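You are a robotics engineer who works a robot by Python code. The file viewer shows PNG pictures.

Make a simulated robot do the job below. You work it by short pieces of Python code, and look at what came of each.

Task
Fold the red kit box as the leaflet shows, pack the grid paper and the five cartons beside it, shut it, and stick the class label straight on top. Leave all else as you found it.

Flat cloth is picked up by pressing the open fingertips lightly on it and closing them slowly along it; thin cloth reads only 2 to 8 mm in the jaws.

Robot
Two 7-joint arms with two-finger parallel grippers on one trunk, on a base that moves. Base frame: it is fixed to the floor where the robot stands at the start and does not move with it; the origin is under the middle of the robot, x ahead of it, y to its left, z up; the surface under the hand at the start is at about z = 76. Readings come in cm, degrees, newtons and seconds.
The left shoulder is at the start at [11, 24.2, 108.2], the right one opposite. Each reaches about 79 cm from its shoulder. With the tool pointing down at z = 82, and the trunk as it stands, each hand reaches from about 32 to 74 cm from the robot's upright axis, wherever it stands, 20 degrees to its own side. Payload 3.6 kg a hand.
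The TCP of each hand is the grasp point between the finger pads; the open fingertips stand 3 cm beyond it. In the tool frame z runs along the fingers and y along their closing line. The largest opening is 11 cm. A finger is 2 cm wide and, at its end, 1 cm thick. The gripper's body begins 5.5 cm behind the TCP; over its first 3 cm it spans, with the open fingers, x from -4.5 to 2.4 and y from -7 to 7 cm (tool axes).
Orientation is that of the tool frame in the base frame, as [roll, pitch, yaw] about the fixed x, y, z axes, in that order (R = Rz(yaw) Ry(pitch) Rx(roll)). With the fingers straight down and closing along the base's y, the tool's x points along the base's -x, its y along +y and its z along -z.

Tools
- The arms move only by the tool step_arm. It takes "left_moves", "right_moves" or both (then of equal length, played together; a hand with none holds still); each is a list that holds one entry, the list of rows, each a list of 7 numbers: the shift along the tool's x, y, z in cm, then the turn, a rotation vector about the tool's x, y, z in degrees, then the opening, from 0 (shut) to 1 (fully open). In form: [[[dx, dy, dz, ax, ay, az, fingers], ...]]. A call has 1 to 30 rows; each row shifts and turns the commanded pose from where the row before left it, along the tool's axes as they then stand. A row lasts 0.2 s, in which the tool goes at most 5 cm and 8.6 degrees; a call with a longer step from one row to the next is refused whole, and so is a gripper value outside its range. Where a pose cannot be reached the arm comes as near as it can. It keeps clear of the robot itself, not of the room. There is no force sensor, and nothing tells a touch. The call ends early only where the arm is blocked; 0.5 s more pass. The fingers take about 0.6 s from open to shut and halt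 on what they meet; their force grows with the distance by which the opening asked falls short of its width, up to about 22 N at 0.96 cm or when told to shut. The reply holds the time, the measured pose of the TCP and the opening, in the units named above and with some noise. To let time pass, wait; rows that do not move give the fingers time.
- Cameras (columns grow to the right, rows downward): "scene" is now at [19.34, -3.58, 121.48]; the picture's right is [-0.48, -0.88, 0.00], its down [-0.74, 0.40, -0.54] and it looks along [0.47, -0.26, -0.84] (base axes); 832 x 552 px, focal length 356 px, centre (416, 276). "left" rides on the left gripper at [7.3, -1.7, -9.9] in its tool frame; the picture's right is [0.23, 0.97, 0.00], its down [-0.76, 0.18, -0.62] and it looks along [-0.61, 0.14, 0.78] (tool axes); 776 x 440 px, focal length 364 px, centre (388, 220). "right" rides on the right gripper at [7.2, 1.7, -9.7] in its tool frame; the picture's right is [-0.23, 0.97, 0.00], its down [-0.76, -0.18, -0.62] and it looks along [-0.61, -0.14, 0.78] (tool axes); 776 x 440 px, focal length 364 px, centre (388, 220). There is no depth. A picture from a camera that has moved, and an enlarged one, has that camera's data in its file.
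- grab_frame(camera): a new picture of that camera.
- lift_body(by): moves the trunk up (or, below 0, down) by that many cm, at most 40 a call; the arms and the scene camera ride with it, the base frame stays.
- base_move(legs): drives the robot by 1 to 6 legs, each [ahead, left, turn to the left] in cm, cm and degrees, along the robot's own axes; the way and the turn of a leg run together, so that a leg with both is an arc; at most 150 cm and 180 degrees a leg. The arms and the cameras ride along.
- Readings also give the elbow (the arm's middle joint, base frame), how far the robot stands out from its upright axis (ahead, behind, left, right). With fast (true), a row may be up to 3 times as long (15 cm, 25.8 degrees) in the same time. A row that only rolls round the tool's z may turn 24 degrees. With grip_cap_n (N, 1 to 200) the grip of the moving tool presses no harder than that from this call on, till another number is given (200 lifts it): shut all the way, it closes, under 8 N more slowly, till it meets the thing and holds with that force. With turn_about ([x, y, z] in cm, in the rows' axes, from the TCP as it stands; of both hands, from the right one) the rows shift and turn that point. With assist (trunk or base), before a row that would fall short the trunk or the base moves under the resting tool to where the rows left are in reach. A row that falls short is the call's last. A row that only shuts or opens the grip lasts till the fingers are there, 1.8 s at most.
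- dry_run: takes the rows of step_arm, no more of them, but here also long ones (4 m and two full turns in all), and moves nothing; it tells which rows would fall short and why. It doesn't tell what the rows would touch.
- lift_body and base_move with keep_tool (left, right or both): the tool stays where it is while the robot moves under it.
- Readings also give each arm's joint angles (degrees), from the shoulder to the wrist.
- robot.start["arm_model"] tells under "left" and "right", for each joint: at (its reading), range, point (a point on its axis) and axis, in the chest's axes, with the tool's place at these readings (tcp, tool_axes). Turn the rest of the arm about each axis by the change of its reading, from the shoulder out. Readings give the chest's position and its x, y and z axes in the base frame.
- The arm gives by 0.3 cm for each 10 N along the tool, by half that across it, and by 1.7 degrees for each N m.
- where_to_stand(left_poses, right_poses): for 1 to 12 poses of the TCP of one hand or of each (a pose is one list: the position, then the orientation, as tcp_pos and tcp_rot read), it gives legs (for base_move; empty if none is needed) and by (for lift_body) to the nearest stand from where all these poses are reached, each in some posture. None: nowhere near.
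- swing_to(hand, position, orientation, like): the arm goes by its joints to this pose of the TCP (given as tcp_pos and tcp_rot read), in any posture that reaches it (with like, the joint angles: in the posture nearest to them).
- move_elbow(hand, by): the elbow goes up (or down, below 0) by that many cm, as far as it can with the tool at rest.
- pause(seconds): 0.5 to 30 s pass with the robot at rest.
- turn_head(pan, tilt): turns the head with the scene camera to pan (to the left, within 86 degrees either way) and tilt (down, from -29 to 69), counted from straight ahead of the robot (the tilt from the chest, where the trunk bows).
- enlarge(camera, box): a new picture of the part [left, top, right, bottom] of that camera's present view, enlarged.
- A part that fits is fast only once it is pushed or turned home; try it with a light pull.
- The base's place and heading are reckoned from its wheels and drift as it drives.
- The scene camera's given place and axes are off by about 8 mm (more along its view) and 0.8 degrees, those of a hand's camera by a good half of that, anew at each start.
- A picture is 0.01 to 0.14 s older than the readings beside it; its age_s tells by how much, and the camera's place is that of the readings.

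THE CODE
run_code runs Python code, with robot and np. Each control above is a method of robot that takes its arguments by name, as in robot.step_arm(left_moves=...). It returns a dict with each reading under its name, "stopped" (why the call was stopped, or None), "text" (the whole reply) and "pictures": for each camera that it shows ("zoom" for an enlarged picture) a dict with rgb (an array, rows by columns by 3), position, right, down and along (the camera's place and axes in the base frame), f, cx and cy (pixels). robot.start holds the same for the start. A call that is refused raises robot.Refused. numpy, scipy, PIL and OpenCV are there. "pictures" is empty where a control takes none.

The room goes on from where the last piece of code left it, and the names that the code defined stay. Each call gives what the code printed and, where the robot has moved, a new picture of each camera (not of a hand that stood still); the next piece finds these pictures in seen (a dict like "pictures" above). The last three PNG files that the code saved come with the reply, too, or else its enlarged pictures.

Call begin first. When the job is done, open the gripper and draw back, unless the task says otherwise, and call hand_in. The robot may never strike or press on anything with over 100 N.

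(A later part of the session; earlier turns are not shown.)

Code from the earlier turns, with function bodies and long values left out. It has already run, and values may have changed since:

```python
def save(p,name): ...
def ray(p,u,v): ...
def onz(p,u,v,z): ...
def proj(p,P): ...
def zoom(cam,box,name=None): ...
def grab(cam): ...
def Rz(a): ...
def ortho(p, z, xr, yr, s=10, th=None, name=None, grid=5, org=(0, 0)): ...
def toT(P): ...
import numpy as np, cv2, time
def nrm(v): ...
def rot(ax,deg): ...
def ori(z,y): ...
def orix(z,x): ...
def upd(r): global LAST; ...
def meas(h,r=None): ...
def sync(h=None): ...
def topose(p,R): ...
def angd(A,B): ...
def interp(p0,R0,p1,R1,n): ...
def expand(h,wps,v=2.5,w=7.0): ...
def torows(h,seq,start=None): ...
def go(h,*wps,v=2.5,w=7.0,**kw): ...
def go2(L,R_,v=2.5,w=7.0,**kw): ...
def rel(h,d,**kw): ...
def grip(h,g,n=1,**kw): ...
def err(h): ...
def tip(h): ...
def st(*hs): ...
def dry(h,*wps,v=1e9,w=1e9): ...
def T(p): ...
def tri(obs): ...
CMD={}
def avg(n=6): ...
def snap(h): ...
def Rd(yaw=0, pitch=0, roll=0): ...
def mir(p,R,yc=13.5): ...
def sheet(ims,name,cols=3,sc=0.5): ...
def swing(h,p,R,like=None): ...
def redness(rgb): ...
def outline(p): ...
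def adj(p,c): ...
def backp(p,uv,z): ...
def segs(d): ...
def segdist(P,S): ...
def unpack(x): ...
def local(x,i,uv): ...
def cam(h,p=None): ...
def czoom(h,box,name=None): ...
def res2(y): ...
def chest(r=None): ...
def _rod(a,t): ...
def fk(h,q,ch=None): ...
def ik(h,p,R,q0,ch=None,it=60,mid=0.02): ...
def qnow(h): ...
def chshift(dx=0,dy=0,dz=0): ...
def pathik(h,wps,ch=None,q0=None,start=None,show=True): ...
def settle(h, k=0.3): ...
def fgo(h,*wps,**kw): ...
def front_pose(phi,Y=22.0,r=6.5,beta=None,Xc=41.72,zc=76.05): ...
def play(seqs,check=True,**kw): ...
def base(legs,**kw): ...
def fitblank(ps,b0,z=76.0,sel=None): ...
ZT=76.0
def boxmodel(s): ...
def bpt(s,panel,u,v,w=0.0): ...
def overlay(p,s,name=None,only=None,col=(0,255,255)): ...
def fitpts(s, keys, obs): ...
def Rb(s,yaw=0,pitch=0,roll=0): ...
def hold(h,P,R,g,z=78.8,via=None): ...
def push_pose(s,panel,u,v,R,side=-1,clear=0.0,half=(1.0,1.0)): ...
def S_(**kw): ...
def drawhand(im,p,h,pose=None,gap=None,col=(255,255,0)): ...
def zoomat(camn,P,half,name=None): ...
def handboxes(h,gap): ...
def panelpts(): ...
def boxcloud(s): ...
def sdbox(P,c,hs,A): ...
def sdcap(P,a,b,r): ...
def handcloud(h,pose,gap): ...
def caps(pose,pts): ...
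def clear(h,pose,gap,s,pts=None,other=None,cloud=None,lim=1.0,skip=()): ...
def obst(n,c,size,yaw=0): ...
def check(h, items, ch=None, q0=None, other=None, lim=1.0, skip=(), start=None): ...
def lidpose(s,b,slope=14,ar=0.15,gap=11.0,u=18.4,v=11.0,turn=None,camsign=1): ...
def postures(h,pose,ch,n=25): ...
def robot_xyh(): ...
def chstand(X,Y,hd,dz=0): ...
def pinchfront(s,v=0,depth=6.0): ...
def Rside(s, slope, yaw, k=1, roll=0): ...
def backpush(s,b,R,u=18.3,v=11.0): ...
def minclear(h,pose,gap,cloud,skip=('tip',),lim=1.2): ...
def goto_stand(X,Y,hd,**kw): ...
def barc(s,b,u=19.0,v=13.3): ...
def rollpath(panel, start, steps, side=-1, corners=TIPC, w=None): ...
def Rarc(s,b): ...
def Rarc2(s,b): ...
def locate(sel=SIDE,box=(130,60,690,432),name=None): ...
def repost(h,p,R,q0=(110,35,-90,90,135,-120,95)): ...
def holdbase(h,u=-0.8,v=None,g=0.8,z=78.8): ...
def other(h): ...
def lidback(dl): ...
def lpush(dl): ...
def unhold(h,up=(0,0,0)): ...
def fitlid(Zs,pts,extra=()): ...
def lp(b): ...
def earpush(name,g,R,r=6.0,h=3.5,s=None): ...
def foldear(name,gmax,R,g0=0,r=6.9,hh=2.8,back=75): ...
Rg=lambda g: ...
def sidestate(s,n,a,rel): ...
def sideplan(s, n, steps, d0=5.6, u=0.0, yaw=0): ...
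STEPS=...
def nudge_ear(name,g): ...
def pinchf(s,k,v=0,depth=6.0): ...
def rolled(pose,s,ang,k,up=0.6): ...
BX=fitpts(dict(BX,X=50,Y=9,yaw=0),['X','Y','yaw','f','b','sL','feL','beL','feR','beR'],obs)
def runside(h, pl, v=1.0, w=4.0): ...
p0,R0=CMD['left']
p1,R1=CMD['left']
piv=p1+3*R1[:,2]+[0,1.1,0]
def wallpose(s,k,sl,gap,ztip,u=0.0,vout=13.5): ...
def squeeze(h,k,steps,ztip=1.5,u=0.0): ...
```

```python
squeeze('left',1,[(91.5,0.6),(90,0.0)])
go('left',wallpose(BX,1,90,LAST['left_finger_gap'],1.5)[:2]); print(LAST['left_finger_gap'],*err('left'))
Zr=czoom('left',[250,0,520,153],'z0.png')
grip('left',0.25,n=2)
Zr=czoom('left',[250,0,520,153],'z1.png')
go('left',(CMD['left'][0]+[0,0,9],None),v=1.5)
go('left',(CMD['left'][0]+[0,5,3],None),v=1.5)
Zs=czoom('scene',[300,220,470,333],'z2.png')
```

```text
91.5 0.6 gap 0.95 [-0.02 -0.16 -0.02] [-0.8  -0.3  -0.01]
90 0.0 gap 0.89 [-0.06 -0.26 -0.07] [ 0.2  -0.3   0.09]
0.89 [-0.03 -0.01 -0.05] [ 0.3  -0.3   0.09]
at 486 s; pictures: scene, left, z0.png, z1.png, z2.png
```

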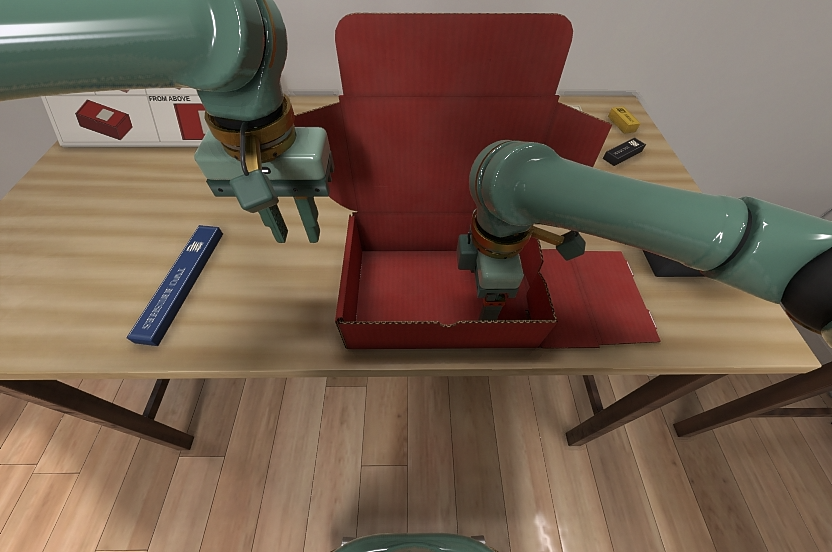

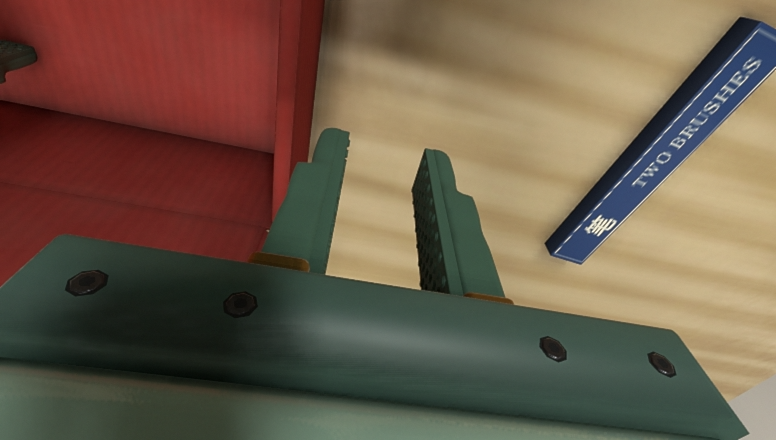

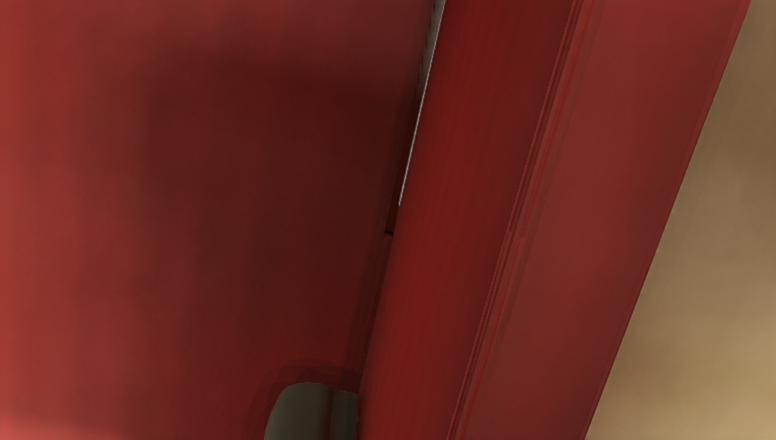

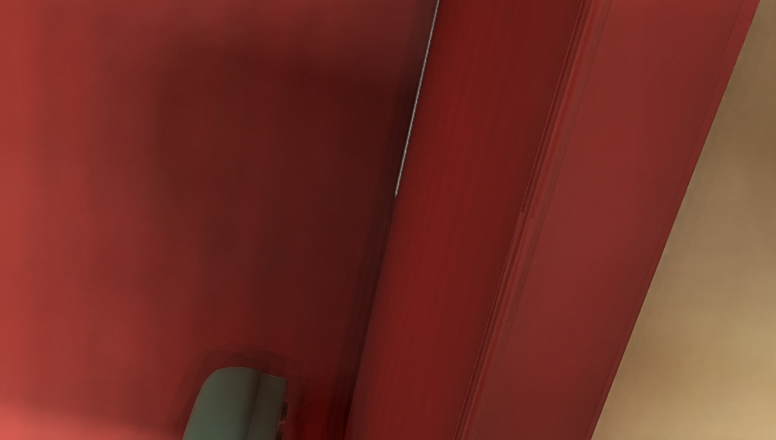

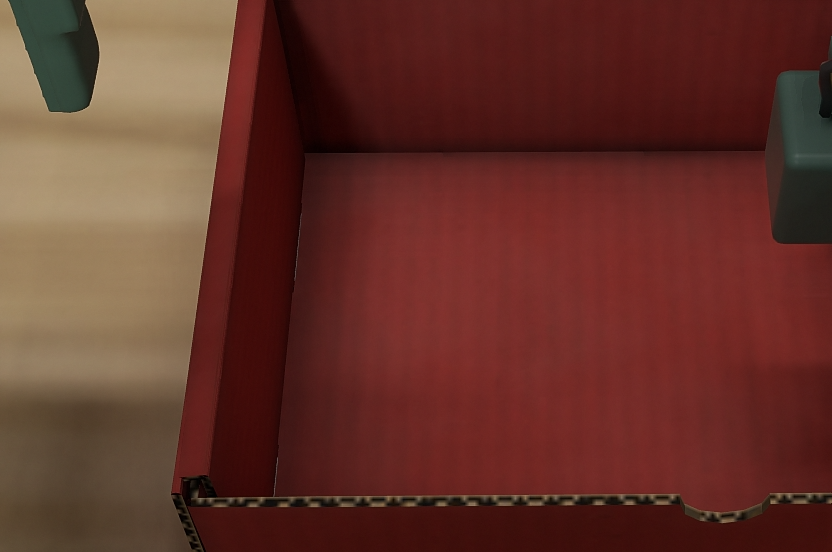

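```python
BX.update(sL=90,pL=90,iL=90,beL=90,feL=90)
go('right',(CMD['right'][0]+[0,0,2],None),v=1); fgo('right',(CMD['right'][0]+[0,0,8],None,1.0),v=3)
fgo('left',([46,38,96],Rd(0)),v=3)
fgo('right',([49.5,14.5,89],Rd(90,8)),v=3)
Rr=cam('right'); Z=zoomat('right',bpt(BX,'base',0,12.5),150,'z0.png'); Z=zoomat('right',bpt(BX,'base',4.6,12.5),65,'z1.png')
```

```text
at 491 s; pictures: scene, right, left, z0.png, z1.png
```

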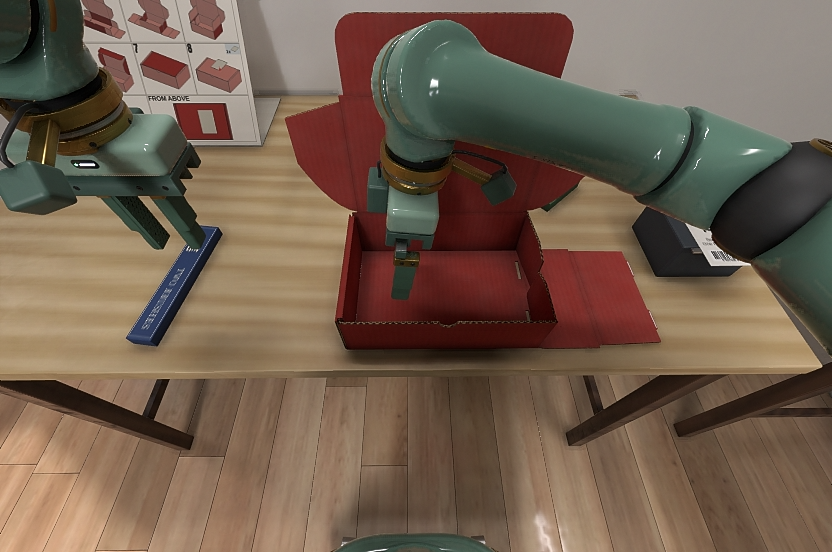

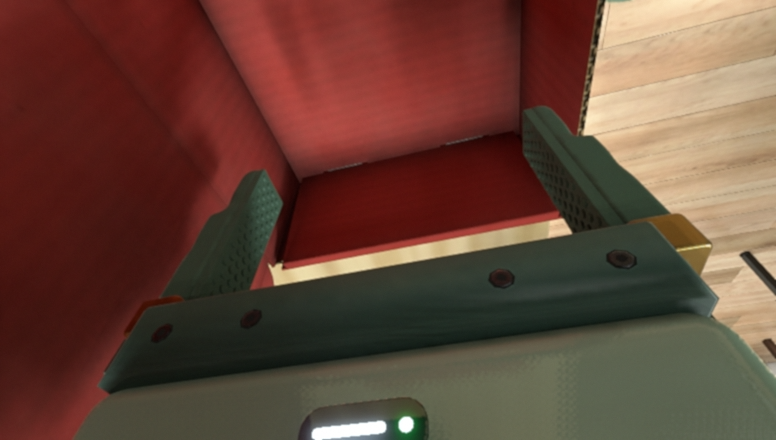

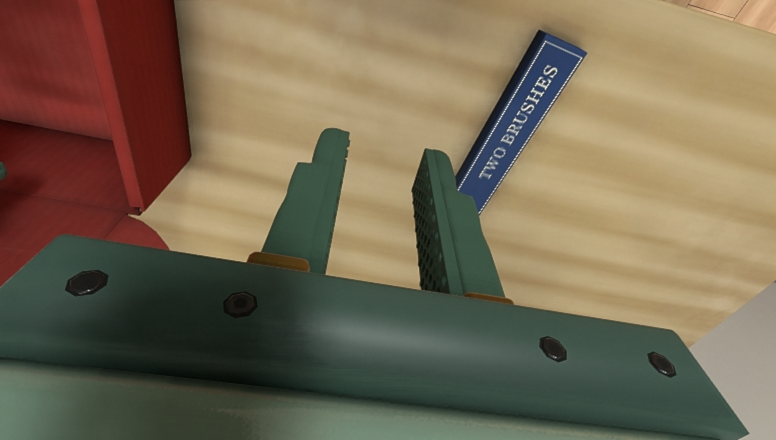

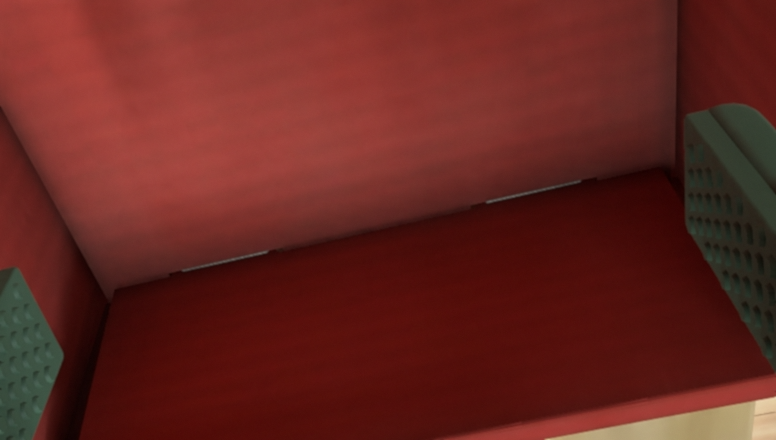

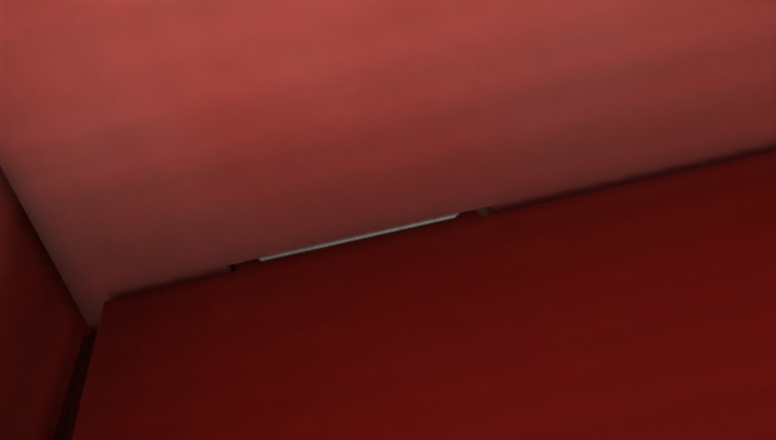

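```python
fgo('left',([44,46,98],Rd(0)),v=3)
def press_spine(h,k,u=0.0,R=None):
    R=Rb(BX,90) if R is None else R; P=bpt(BX,'base',u,k*12.0)
    fgo(h,([P[0],P[1],90],R,0.0),v=2); grip(h,0.0); fgo(h,([P[0],P[1],88.3],R))
    for z in (87.9,87.7,87.5,87.3,87.15):
        go(h,([P[0],P[1],z],R)); print(z,meas(h)[0][2].round(2),err(h)[0][2].round(2),end=' | ')
    print(); go(h,([P[0],P[1],90],R),v=1)
press_spine('right',1)
fgo('right',([49.5,14.5,89],Rd(90,8),1.0),v=3)
Z=zoomat('right',bpt(BX,'base',0,12.5),150,'z0.png'); Z=zoomat('right',bpt(BX,'base',4.6,12.5),65,'z1.png')
```

```text
87.9 87.74 -0.16 | 87.7 87.59 -0.11 | 87.5 87.6 0.1 | 87.3 87.58 0.28 | 87.15 87.57 0.42 |
at 499 s; pictures: scene, right, left, z0.png, z1.png
```

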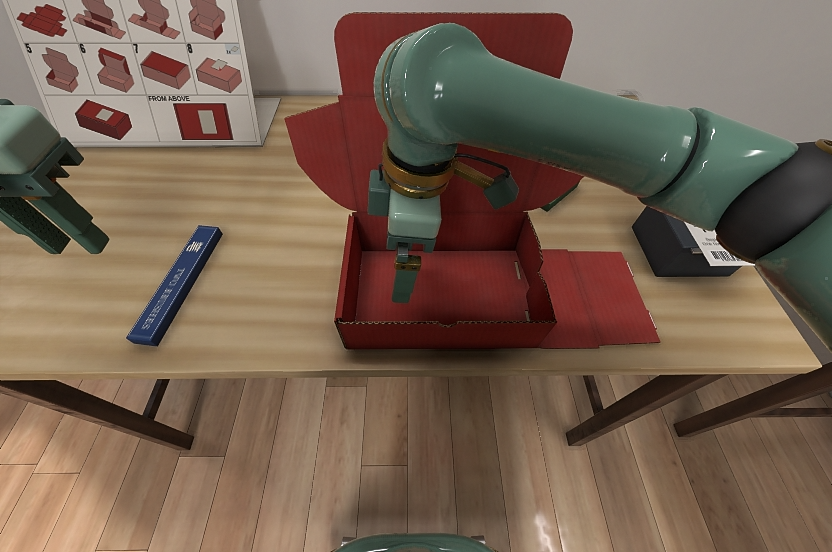

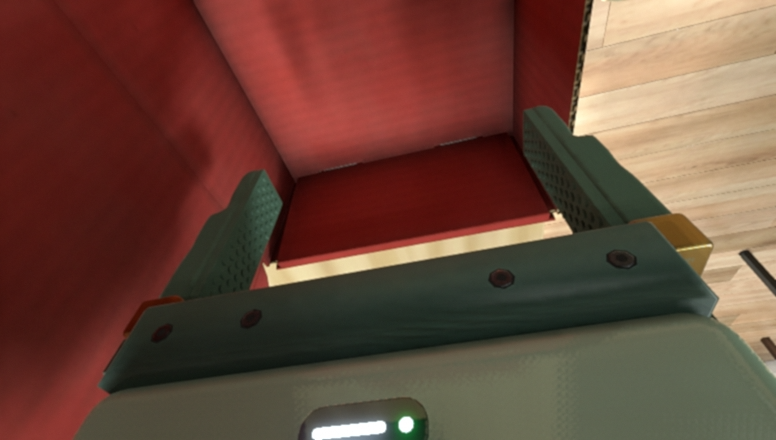

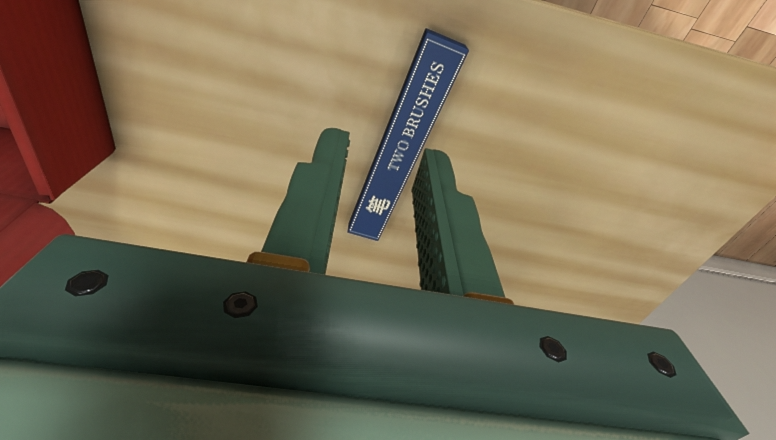

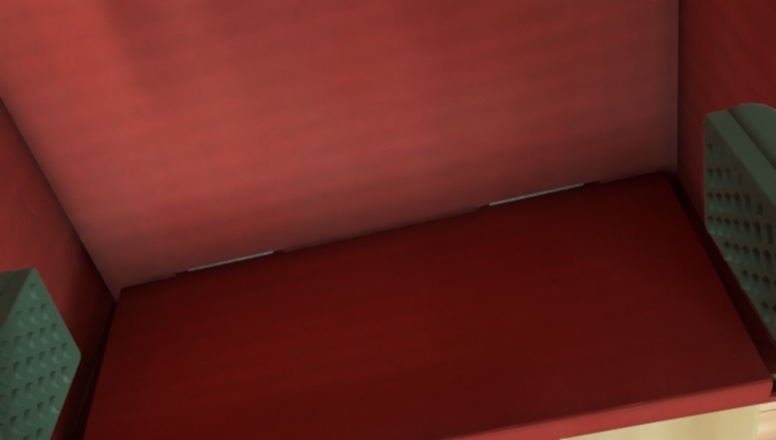

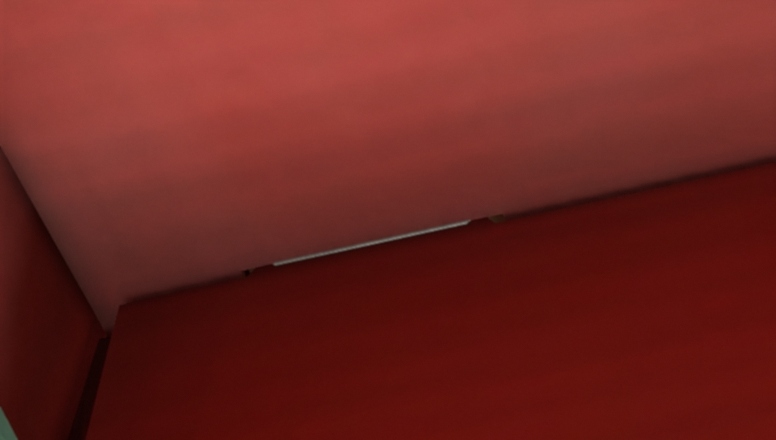

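```python
fgo('right',([47,0,94],Rd(60,5),0.0),([44,-12,96],Rd(20,0)),v=3)
Za=czoom('scene',[310,200,680,445],'z0.png')
```

```text
at 502 s; pictures: scene, right, z0.png
```

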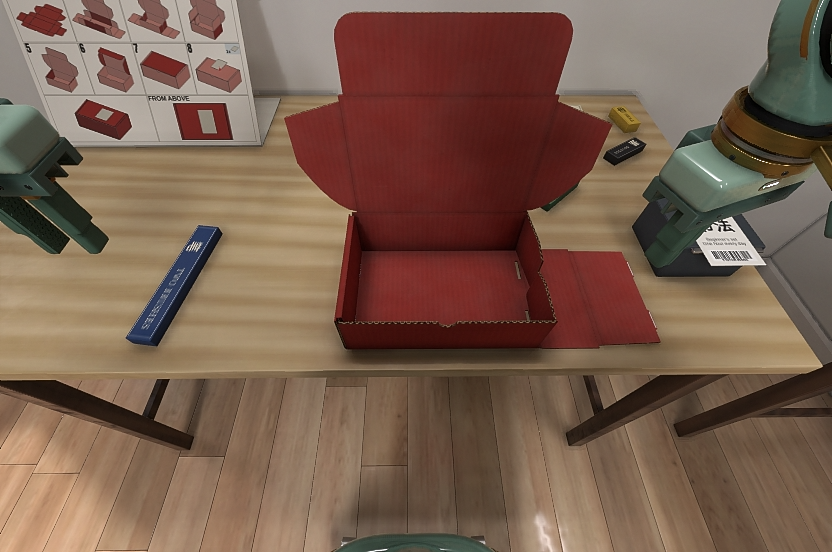

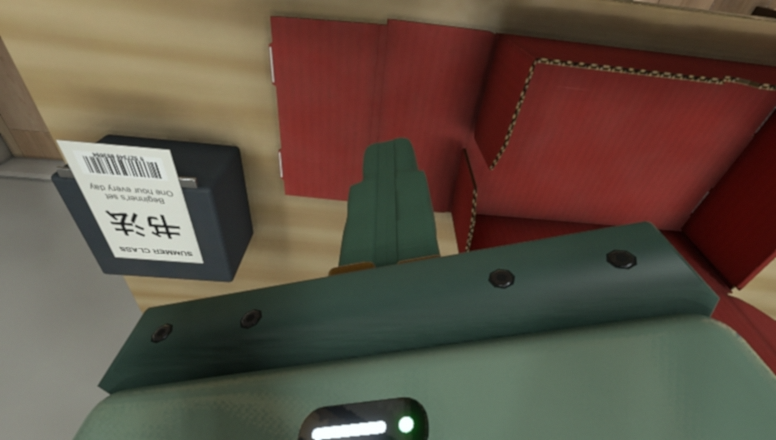

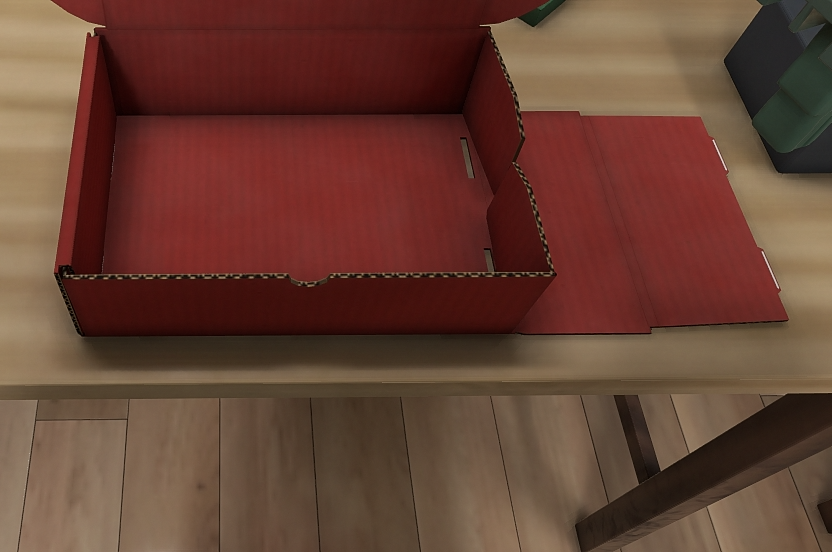

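```python
obs=[(Za,'base',6.4,-12.7,(464,138)),(Za,'base',2.9,-12.7,(471,179)),(Za,'base',-2.9,-12.7,(487,249)),(Za,'f',-17.03,13.05,(62,276)),(Za,'f',-17.03,1.1,(289,276)),(Za,'f',-17.03,-1.1,(330,275)),(Za,'f',-17.03,-13.05,(553,274)),
(Za,'iR',8.2,-30.53,(701,117)),(Za,'iR',-8.2,-30.53,(788,321)),(Za,'sR',-8.8,-21.7,(652,333)),(Za,'sR',8.8,-21.7,(579,112)),(Za,'feR',-15.2,-21.3,(514,163)),(Za,'beR',15.2,-21.3,(522,139)),(Za,'b',17.05,-13.05,(490,28)),(Za,'b',17.05,13.05,(95,28))]
BX=fitpts(BX,['X','Y','yaw','f','b','feR','beR'],obs)
pf=pinchf(BX,1,v=2)
fgo('left',([43,28,97],Rd(-60),0.3),(pf[0]+[0,0,10],pf[1]),v=3.5); fgo('left',(pf[0]+[0,0,7],pf[1]))
go('left',pf); grip('left',0.0); st('left')
B1=dict(BX,X=50,Y=20.0,yaw=0,f=88.5)
p1=pinchf(B1,1,v=2)
go('left',(pf[0]+[0,0,0.3],pf[1]),(p1[0]+[0,0,0.3],p1[1]),v=1.0,w=1.0)
go('left',rolled(p1,B1,8,-1),v=0.5,w=1.5)
R=Rside(B1,42,0,-1); tp=np.array([50,20-28.0,77.7]); pl=(tp-3*R[:,2],R)
check('right',[('a',(pl[0]+[0,-5,4],R),0,None),('b',(pl[0]+[0,-3,1.3],R),0,None),('c',pl,0,None)],start=CMD['right'],lim=3)
fgo('right',([46,-14,92],Rside(B1,60,0,-1)),(pl[0]+[0,-5,4],R),v=3); st()
Zs=czoom('scene',[300,150,690,409]); overlay(Zs,dict(B1,roll=-8,dz=2.1),'z0.png');
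```

```text
{'X': 50.02, 'Y': 9.28, 'yaw': 0.33, 'f': 87.71, 'b': 86.59, 'feR': 90.6, 'beR': 85.16} res [-0.9 -0.5  0.6 -1.7  0.1  1.  -1.3  0.4 -0.7 -0.8  0.  -0.1  3.2 -0.3 -1.1  0.1  1.6  2.2 -1.1  0.1 -0.4 -0.7 -0.  -0.7  0.   0.6  0.8 -1.4 -1.3 -0.3]
left tcp [41.3  11.29 81.68] z [ 0.04  0.   -1.  ] y [1.   0.01 0.04] gap 0.27 err [0.2  0.06 0.22] [ 0.1  -0.11 -0.03] q [89.4, 10.3, -90.6, 106.9, 109.1, -111.6, 43.0] elb [ 40.89  40.17 100.82]
a [ 50.  -15.2  83.7] ik 0.0 mg 18 [ 68  68 -65  94 146 -78  33] elb [ 23 -39 101] {'house:disp': 0.3}
b [ 50.  -13.2  81. ] ik 0.0 mg 24 [ 60  63 -58  94 140 -77  34] elb [ 23 -38  99] {'tip-:table': 2.26, 'house:disp': 0.3}
c [ 50.  -10.2  79.7] ik 0.0 mg 30 [ 57  60 -56  95 134 -75  37] elb [ 24 -36  97] {'tip-:table': 0.96, 'fin-:table': 2.63, 'house:disp': 2.05}
left tcp [41.42 22.91 83.65] z [ 0.02 -0.14 -0.99] y [ 1.   -0.    0.02] gap 0.28 err [0.26 0.06 0.06] [ 0.1   0.1  -0.21] q [84.6, 36.8, -81.5, 124.6, 108.3, -106.6, 29.5] elb [ 36.1   53.97 100.15]
right tcp [ 49.94 -15.3   83.56] z [ 0.    0.75 -0.67] y [0.   0.67 0.75] gap 0.0 err [-0.04 -0.05 -0.1 ] [ 0.14 -0.   -0.07] q [77.9, 68.9, -78.8, 94.3, 149.4, -73.6, 28.1] elb [ 23.29 -38.67 103.16]
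at 515 s; pictures: scene, right, left, z0.png
```

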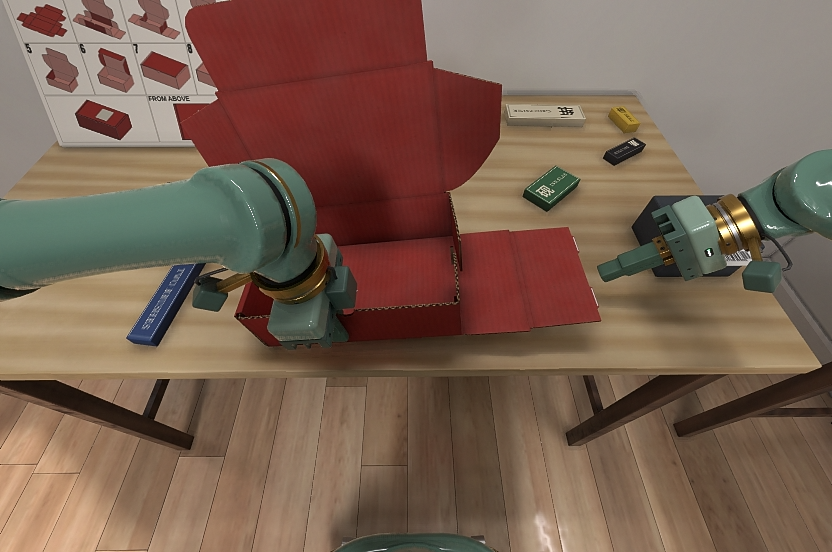

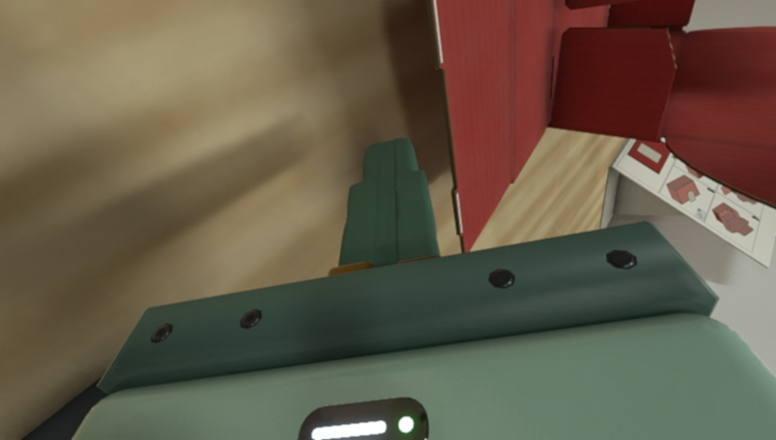

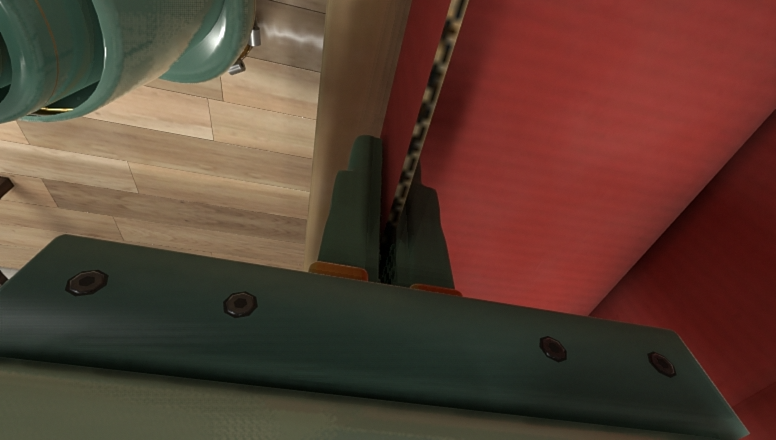

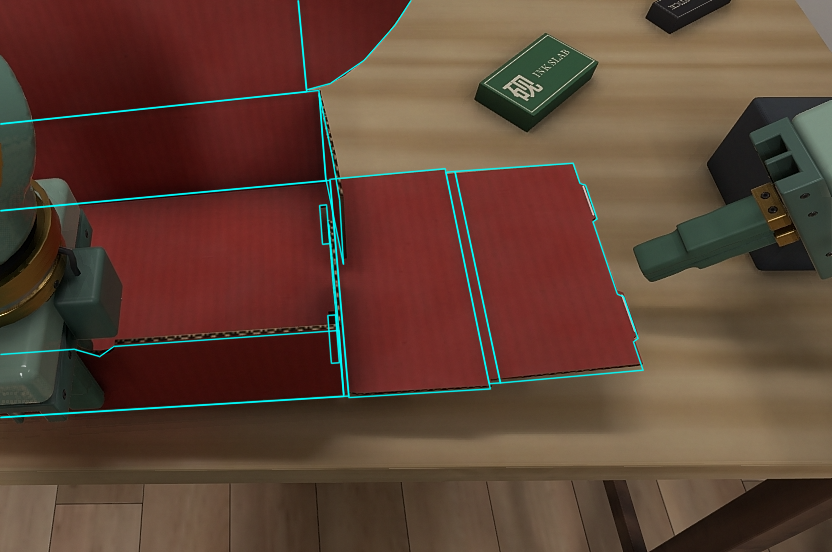

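```python
go('right',(pl[0]+[-0.7,-4.5,3.6],R),(pl[0]+[-0.7,0,0.2],R),v=0.8)
go('left',(p1[0]+[0,0,0.1],p1[1]),v=0.4,w=1.2); 
grip('left',0.3); go('left',(p1[0]+[0,0,9],p1[1]))
BX=dict(B1,sR=13)
P=bpt(BX,'base',-0.5,5); Rh=Rb(BX,-90)
fgo('left',([P[0],P[1],91],Rh,0.8)); fgo('left',([P[0],P[1],82],Rh)); go('left',([P[0],P[1],78.7],Rh),v=0.4); st()
Za=czoom('scene',[340,200,610,379],'z0.png'); Zb=czoom('scene',[230,220,420,346],'z1.png'); Zr=czoom('right',[400,0,720,181],'z2.png')
```

```text
left tcp [49.52 24.92 79.26] z [ 0. -0. -1.] y [1. 0. 0.] gap 8.87 err [ 0.02 -0.08  0.56] [-0.1 -0.2  0. ] q [83.5, 31.2, -81.6, 103.4, 108.2, -111.2, 16.7] elb [37.17 51.37 98.5 ]
right tcp [ 49.04 -10.24  79.98] z [ 0.    0.74 -0.67] y [0.   0.67 0.74] gap 0.0 err [-0.26 -0.02  0.07] [ 0.1 -0.1 -0.2] q [76.5, 65.2, -82.3, 99.1, 141.4, -62.7, 29.2] elb [ 24.79 -37.8  101.19]
at 525 s; pictures: scene, right, left, z0.png, z1.png, z2.png
```

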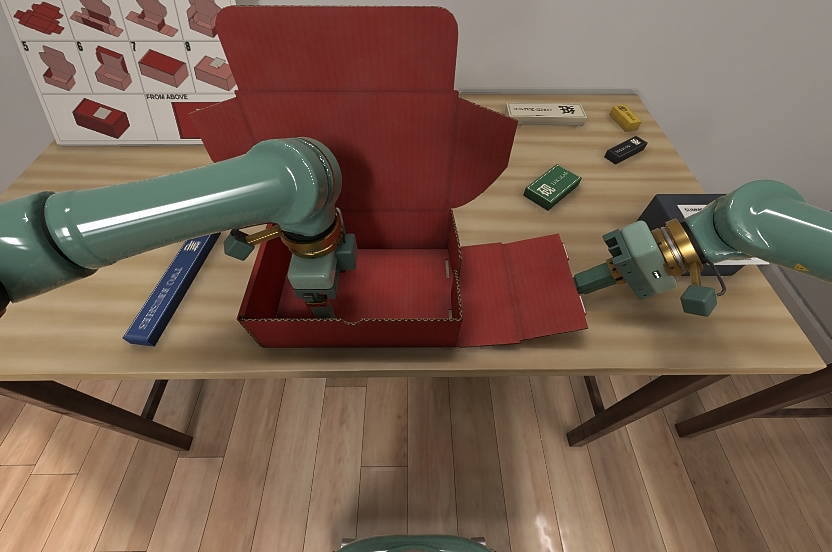

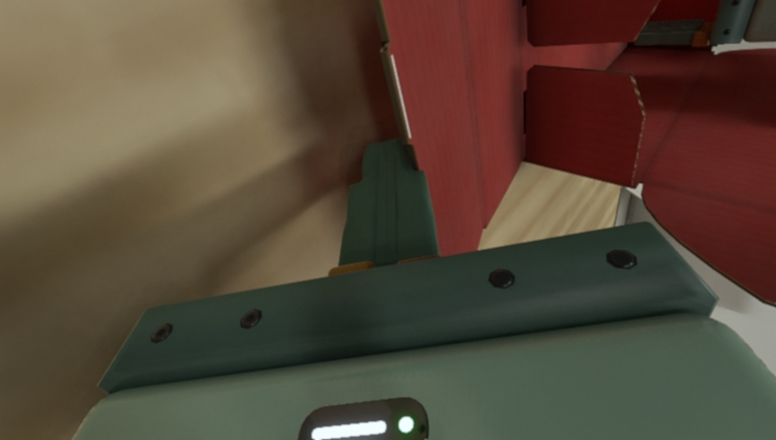

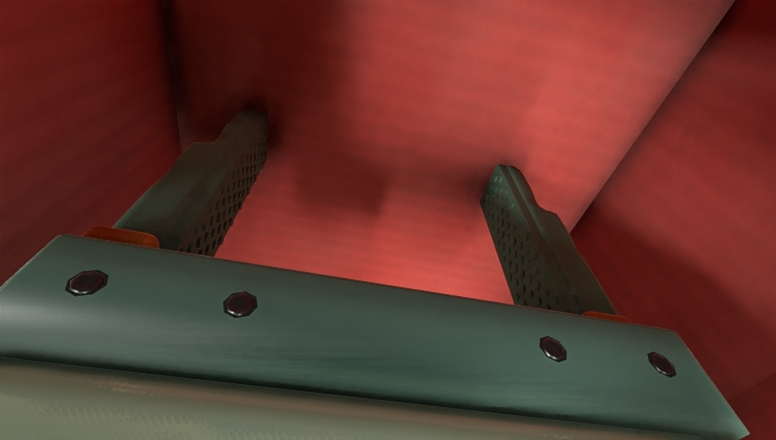

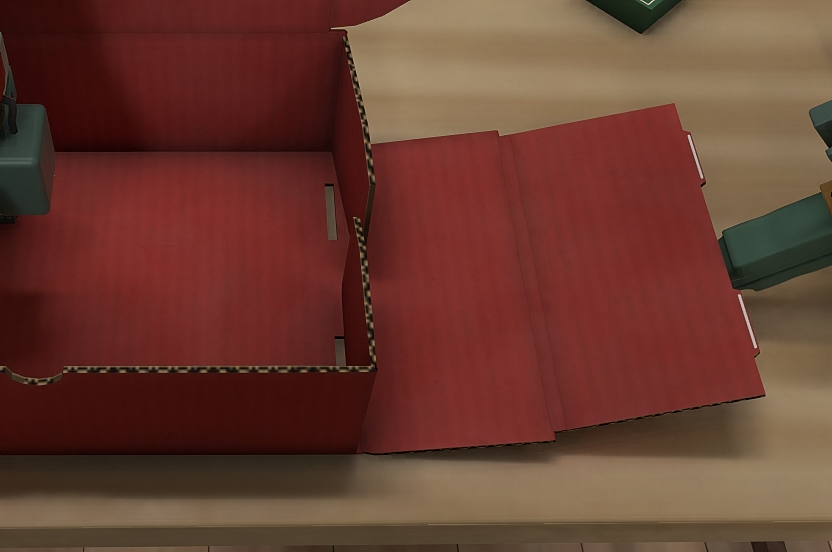

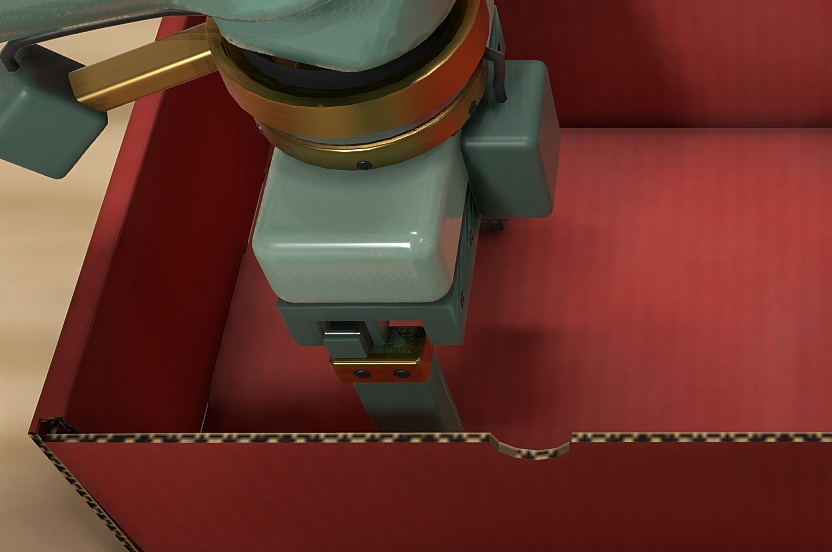

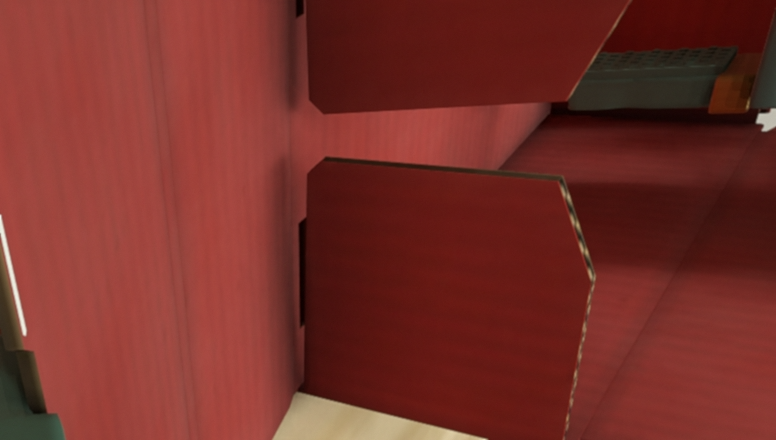

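```python
obs=[(Za,'base',6.4,-12.7,(329,185)),(Za,'base',2.9,-12.7,(332,240)),(Za,'base',-2.9,-12.7,(339,337)),(Za,'f',-17.03,1.1,(11,370)),(Za,'f',-17.03,-1.1,(63,370)),(Za,'f',-17.03,-13.05,(373,369)),
(Za,'sR',-8.8,-21.7,(556,440)),(Za,'sR',8.8,-21.7,(497,131)),(Za,'feR',-15.2,-21.3,(358,219)),(Za,'beR',15.2,-21.3,(373,183)),(Za,'b',17.05,-13.05,(344,31)),
(Zb,'f',-17.03,13.05,(45,437)),(Zb,'f',-17.03,1.1,(490,437)),(Zb,'f',-17.03,-1.1,(572,437)),(Zr,'beR',15.2,-21.3,(562,179)),(Zr,'beR',16.4,-18.7,(594,278)),(Zr,'feR',-15.2,-21.3,(569,99))]
BX=fitpts(BX,['X','Y','yaw','f','b','feR','beR','sR'],obs)
PR_=sideplan(BX,'R',STEPS,d0=6.2,u=-0.3)
check('right',[((e['a'],round(e['rel'])),e['pose'],e['gap'],e['s']) for e in PR_[::5]],other=other('right'),lim=1.5,skip=('tip','fin'),start=CMD['right']);
go('right',PR_[0]['pose'],v=0.7)
runside('right',PR_[1:17]); st('right')
Zs=czoom('scene',[300,130,630,349]); overlay(Zs,PR_[16]['s'],'z0.png');
```

```text
{'X': 50.15, 'Y': 20.54, 'yaw': 0.26, 'f': 88.83, 'b': 86.72, 'feR': 89.77, 'beR': 84.19, 'sR': 10.04} res [-0.2 -0.7  0.8 -0.9  1.   2.3 -5.1 -1.   0.8 -1.2  4.1 -1.7 -0.4  0.4 -0.2 -0.3  0.1 -1.7  1.4  3.7  1.9 -0.1 -2.5  1.8  0.1 -0.4  0.3 -0.7  0.6 -1.9  2.
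  2.8  1.1  0.9]
(20, 7) [50.  -9.6 83.3] ik 0.0 mg 24 [ 73  64 -72 100 140 -70  38] elb [ 25 -38 101] {}
(45, 19) [50.  -4.7 89.2] ik 0.0 mg 26 [ 74  61 -64 106 138 -72  51] elb [ 27 -37 100] {}
(70, 24) [49.9  0.6 90.2] ik 0.0 mg 32 [ 74  54 -63 108 132 -68  57] elb [ 29 -35  99] {}
(90, 36) [49.9  5.6 88.3] ik 0.0 mg 36 [ 75  47 -67 108 121 -65  66] elb [ 32 -32  98] {}
(90, 76) [49.9  8.1 86.9] ik 0.0 mg 37 [ 85  38 -76 107 112 -76  85] elb [ 36 -28 100] {}
(90, 116) [49.9  8.9 84.6] ik 0.0 mg 41 [ 93  30 -85 103 111 -89  98] elb [ 39 -24 103] {}
(90, 156) [49.9  8.3 82.6] ik 0.0 mg 44 [ 96  24 -92 100 113 -97 105] elb [ 40 -21 104] {}
right tcp [49.81  5.87 88.17] z [-0.    0.74 -0.67] y [-0.    0.67  0.74] gap 8.02 err [-0.11 -0.27  0.1 ] [0.23 0.   0.04] q [91.5, 47.8, -86.9, 108.8, 124.0, -54.3, 62.1] elb [ 33.47 -31.87 103.18]
at 533 s; pictures: scene, right, z0.png
```

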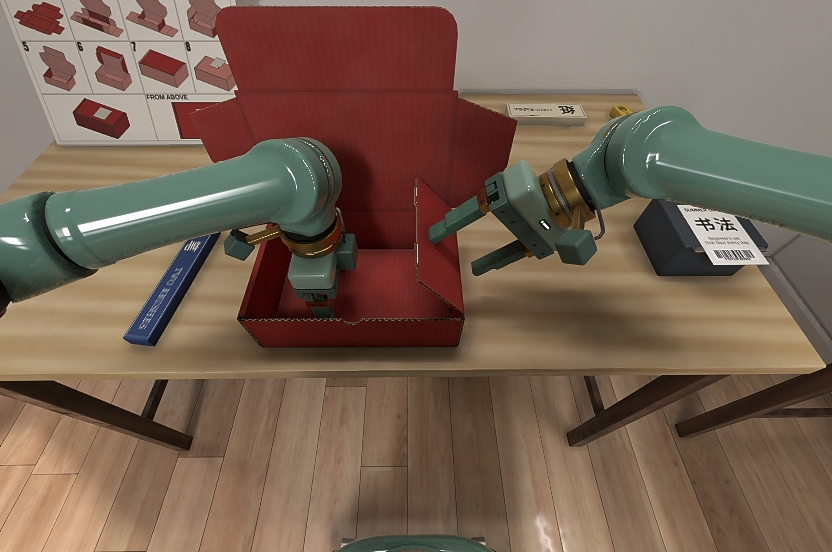

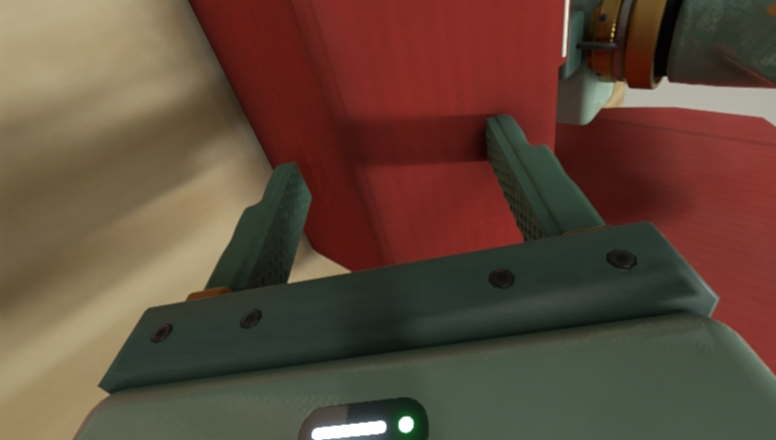

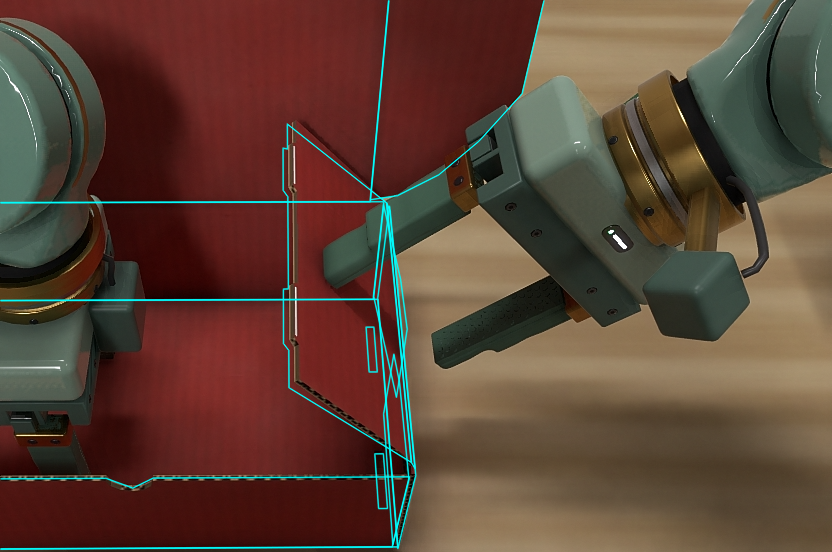

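```python
i156=[round(e['rel']) for e in PR_].index(156)
runside('right',PR_[17:i156+1],v=0.6,w=3); st('right')
Zs=czoom('scene',[340,190,560,336]); overlay(Zs,PR_[i156]['s'],'z0.png')
go('right',wallpose(BX,-1,90,3.5,3.2,u=-0.3),wallpose(BX,-1,94,4.2,2.7,u=-0.3),wallpose(BX,-1,98,4.8,2.4,u=-0.3),v=0.4,w=2); st()
Zs=czoom('scene',[340,190,560,336],'z1.png')
```

```text
right tcp [49.96  8.34 82.85] z [ 0.01  0.09 -1.  ] y [-0.    1.    0.09] gap 3.12 err [0.05 0.04 0.22] [-0.1  -0.3  -0.16] q [109.6, 21.8, -108.2, 99.9, 115.9, -80.1, 99.4] elb [ 40.95 -19.85 110.15]
left tcp [49.56 24.98 79.26] z [ 0. -0. -1.] y [ 1. -0.  0.] gap 8.85 err [ 0.06 -0.02  0.56] [ 0.  -0.2 -0. ] q [83.5, 31.2, -81.6, 103.2, 108.1, -111.2, 16.7] elb [37.17 51.37 98.5 ]
right tcp [49.75  8.82 81.32] z [ 0.   -0.13 -0.99] y [-0.    0.99 -0.13] gap 4.79 err [-0.15 -0.14  0.28] [ 0.3  -0.2  -0.16] q [112.0, 11.3, -114.3, 93.5, 120.9, -88.8, 105.9] elb [ 42.09 -14.18 111.09]
at 539 s; pictures: scene, right, z0.png, z1.png
```

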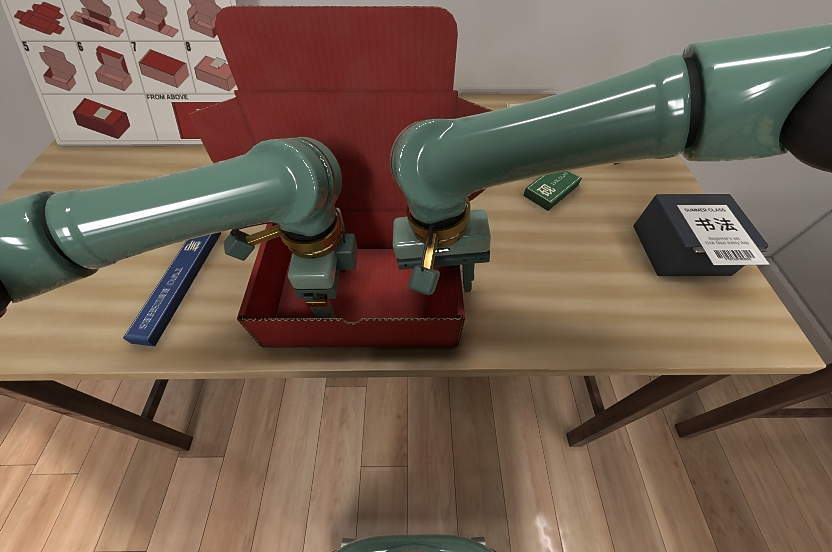

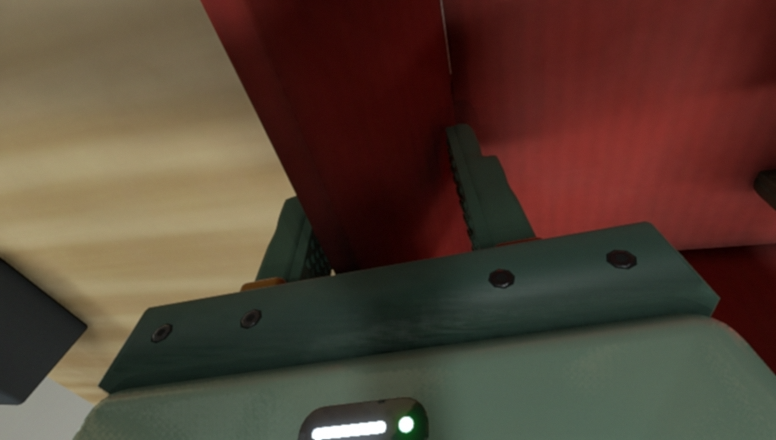

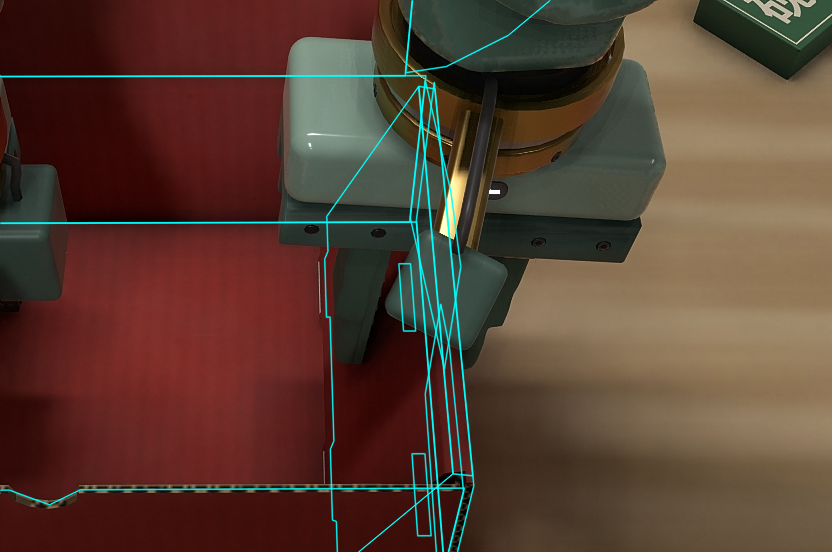

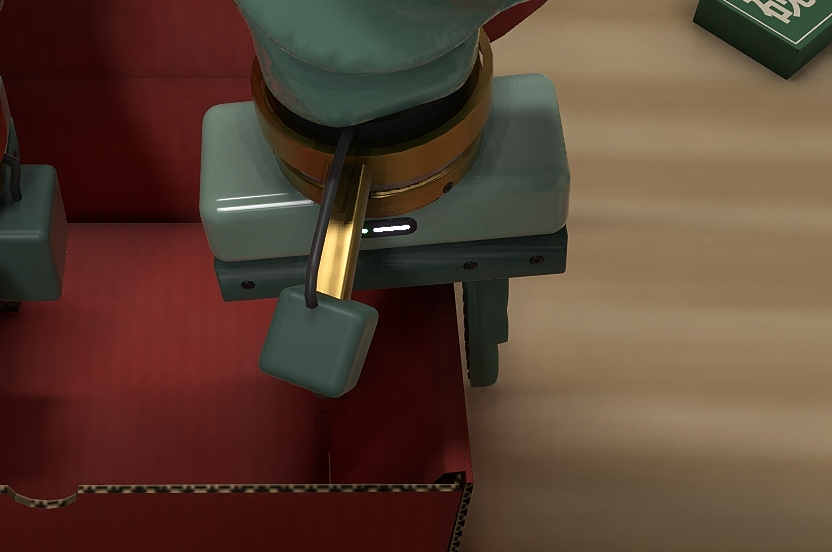

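```python
squeeze('right',-1,[(98,4.3),(98,3.7),(97.5,3.2),(97,2.7),(96,2.2),(94.5,1.7),(93,1.2),(91.5,0.6)],ztip=2.4,u=-0.3)
Zr=czoom('right',[260,0,530,153],'z0.png'); Zs=czoom('scene',[380,220,520,313],'z1.png')
```

```text
98 4.3 gap 4.31 [-0.12  0.03  0.08] [ 0.3  -0.2  -0.16]
98 3.7 gap 3.84 [-0.07  0.05  0.19] [ 0.1  -0.3  -0.16]
97.5 3.2 gap 3.54 [-0.2  -0.    0.18] [ 0.8  -0.2  -0.36]
97 2.7 gap 3.17 [-0.16 -0.03  0.15] [ 1.2   0.   -0.16]
96 2.2 gap 2.64 [-0.15 -0.06  0.28] [ 1.2   0.   -0.16]
94.5 1.7 gap 2.08 [-0.09 -0.09  0.21] [ 1.2  -0.1  -0.26]
93 1.2 gap 1.71 [-0.14 -0.02  0.21] [ 1.   -0.1   0.04]
91.5 0.6 gap 1.06 [ 0.04 -0.14  0.13] [ 0.7  -0.1  -0.06]
at 546 s; pictures: scene, right, z0.png, z1.png
```

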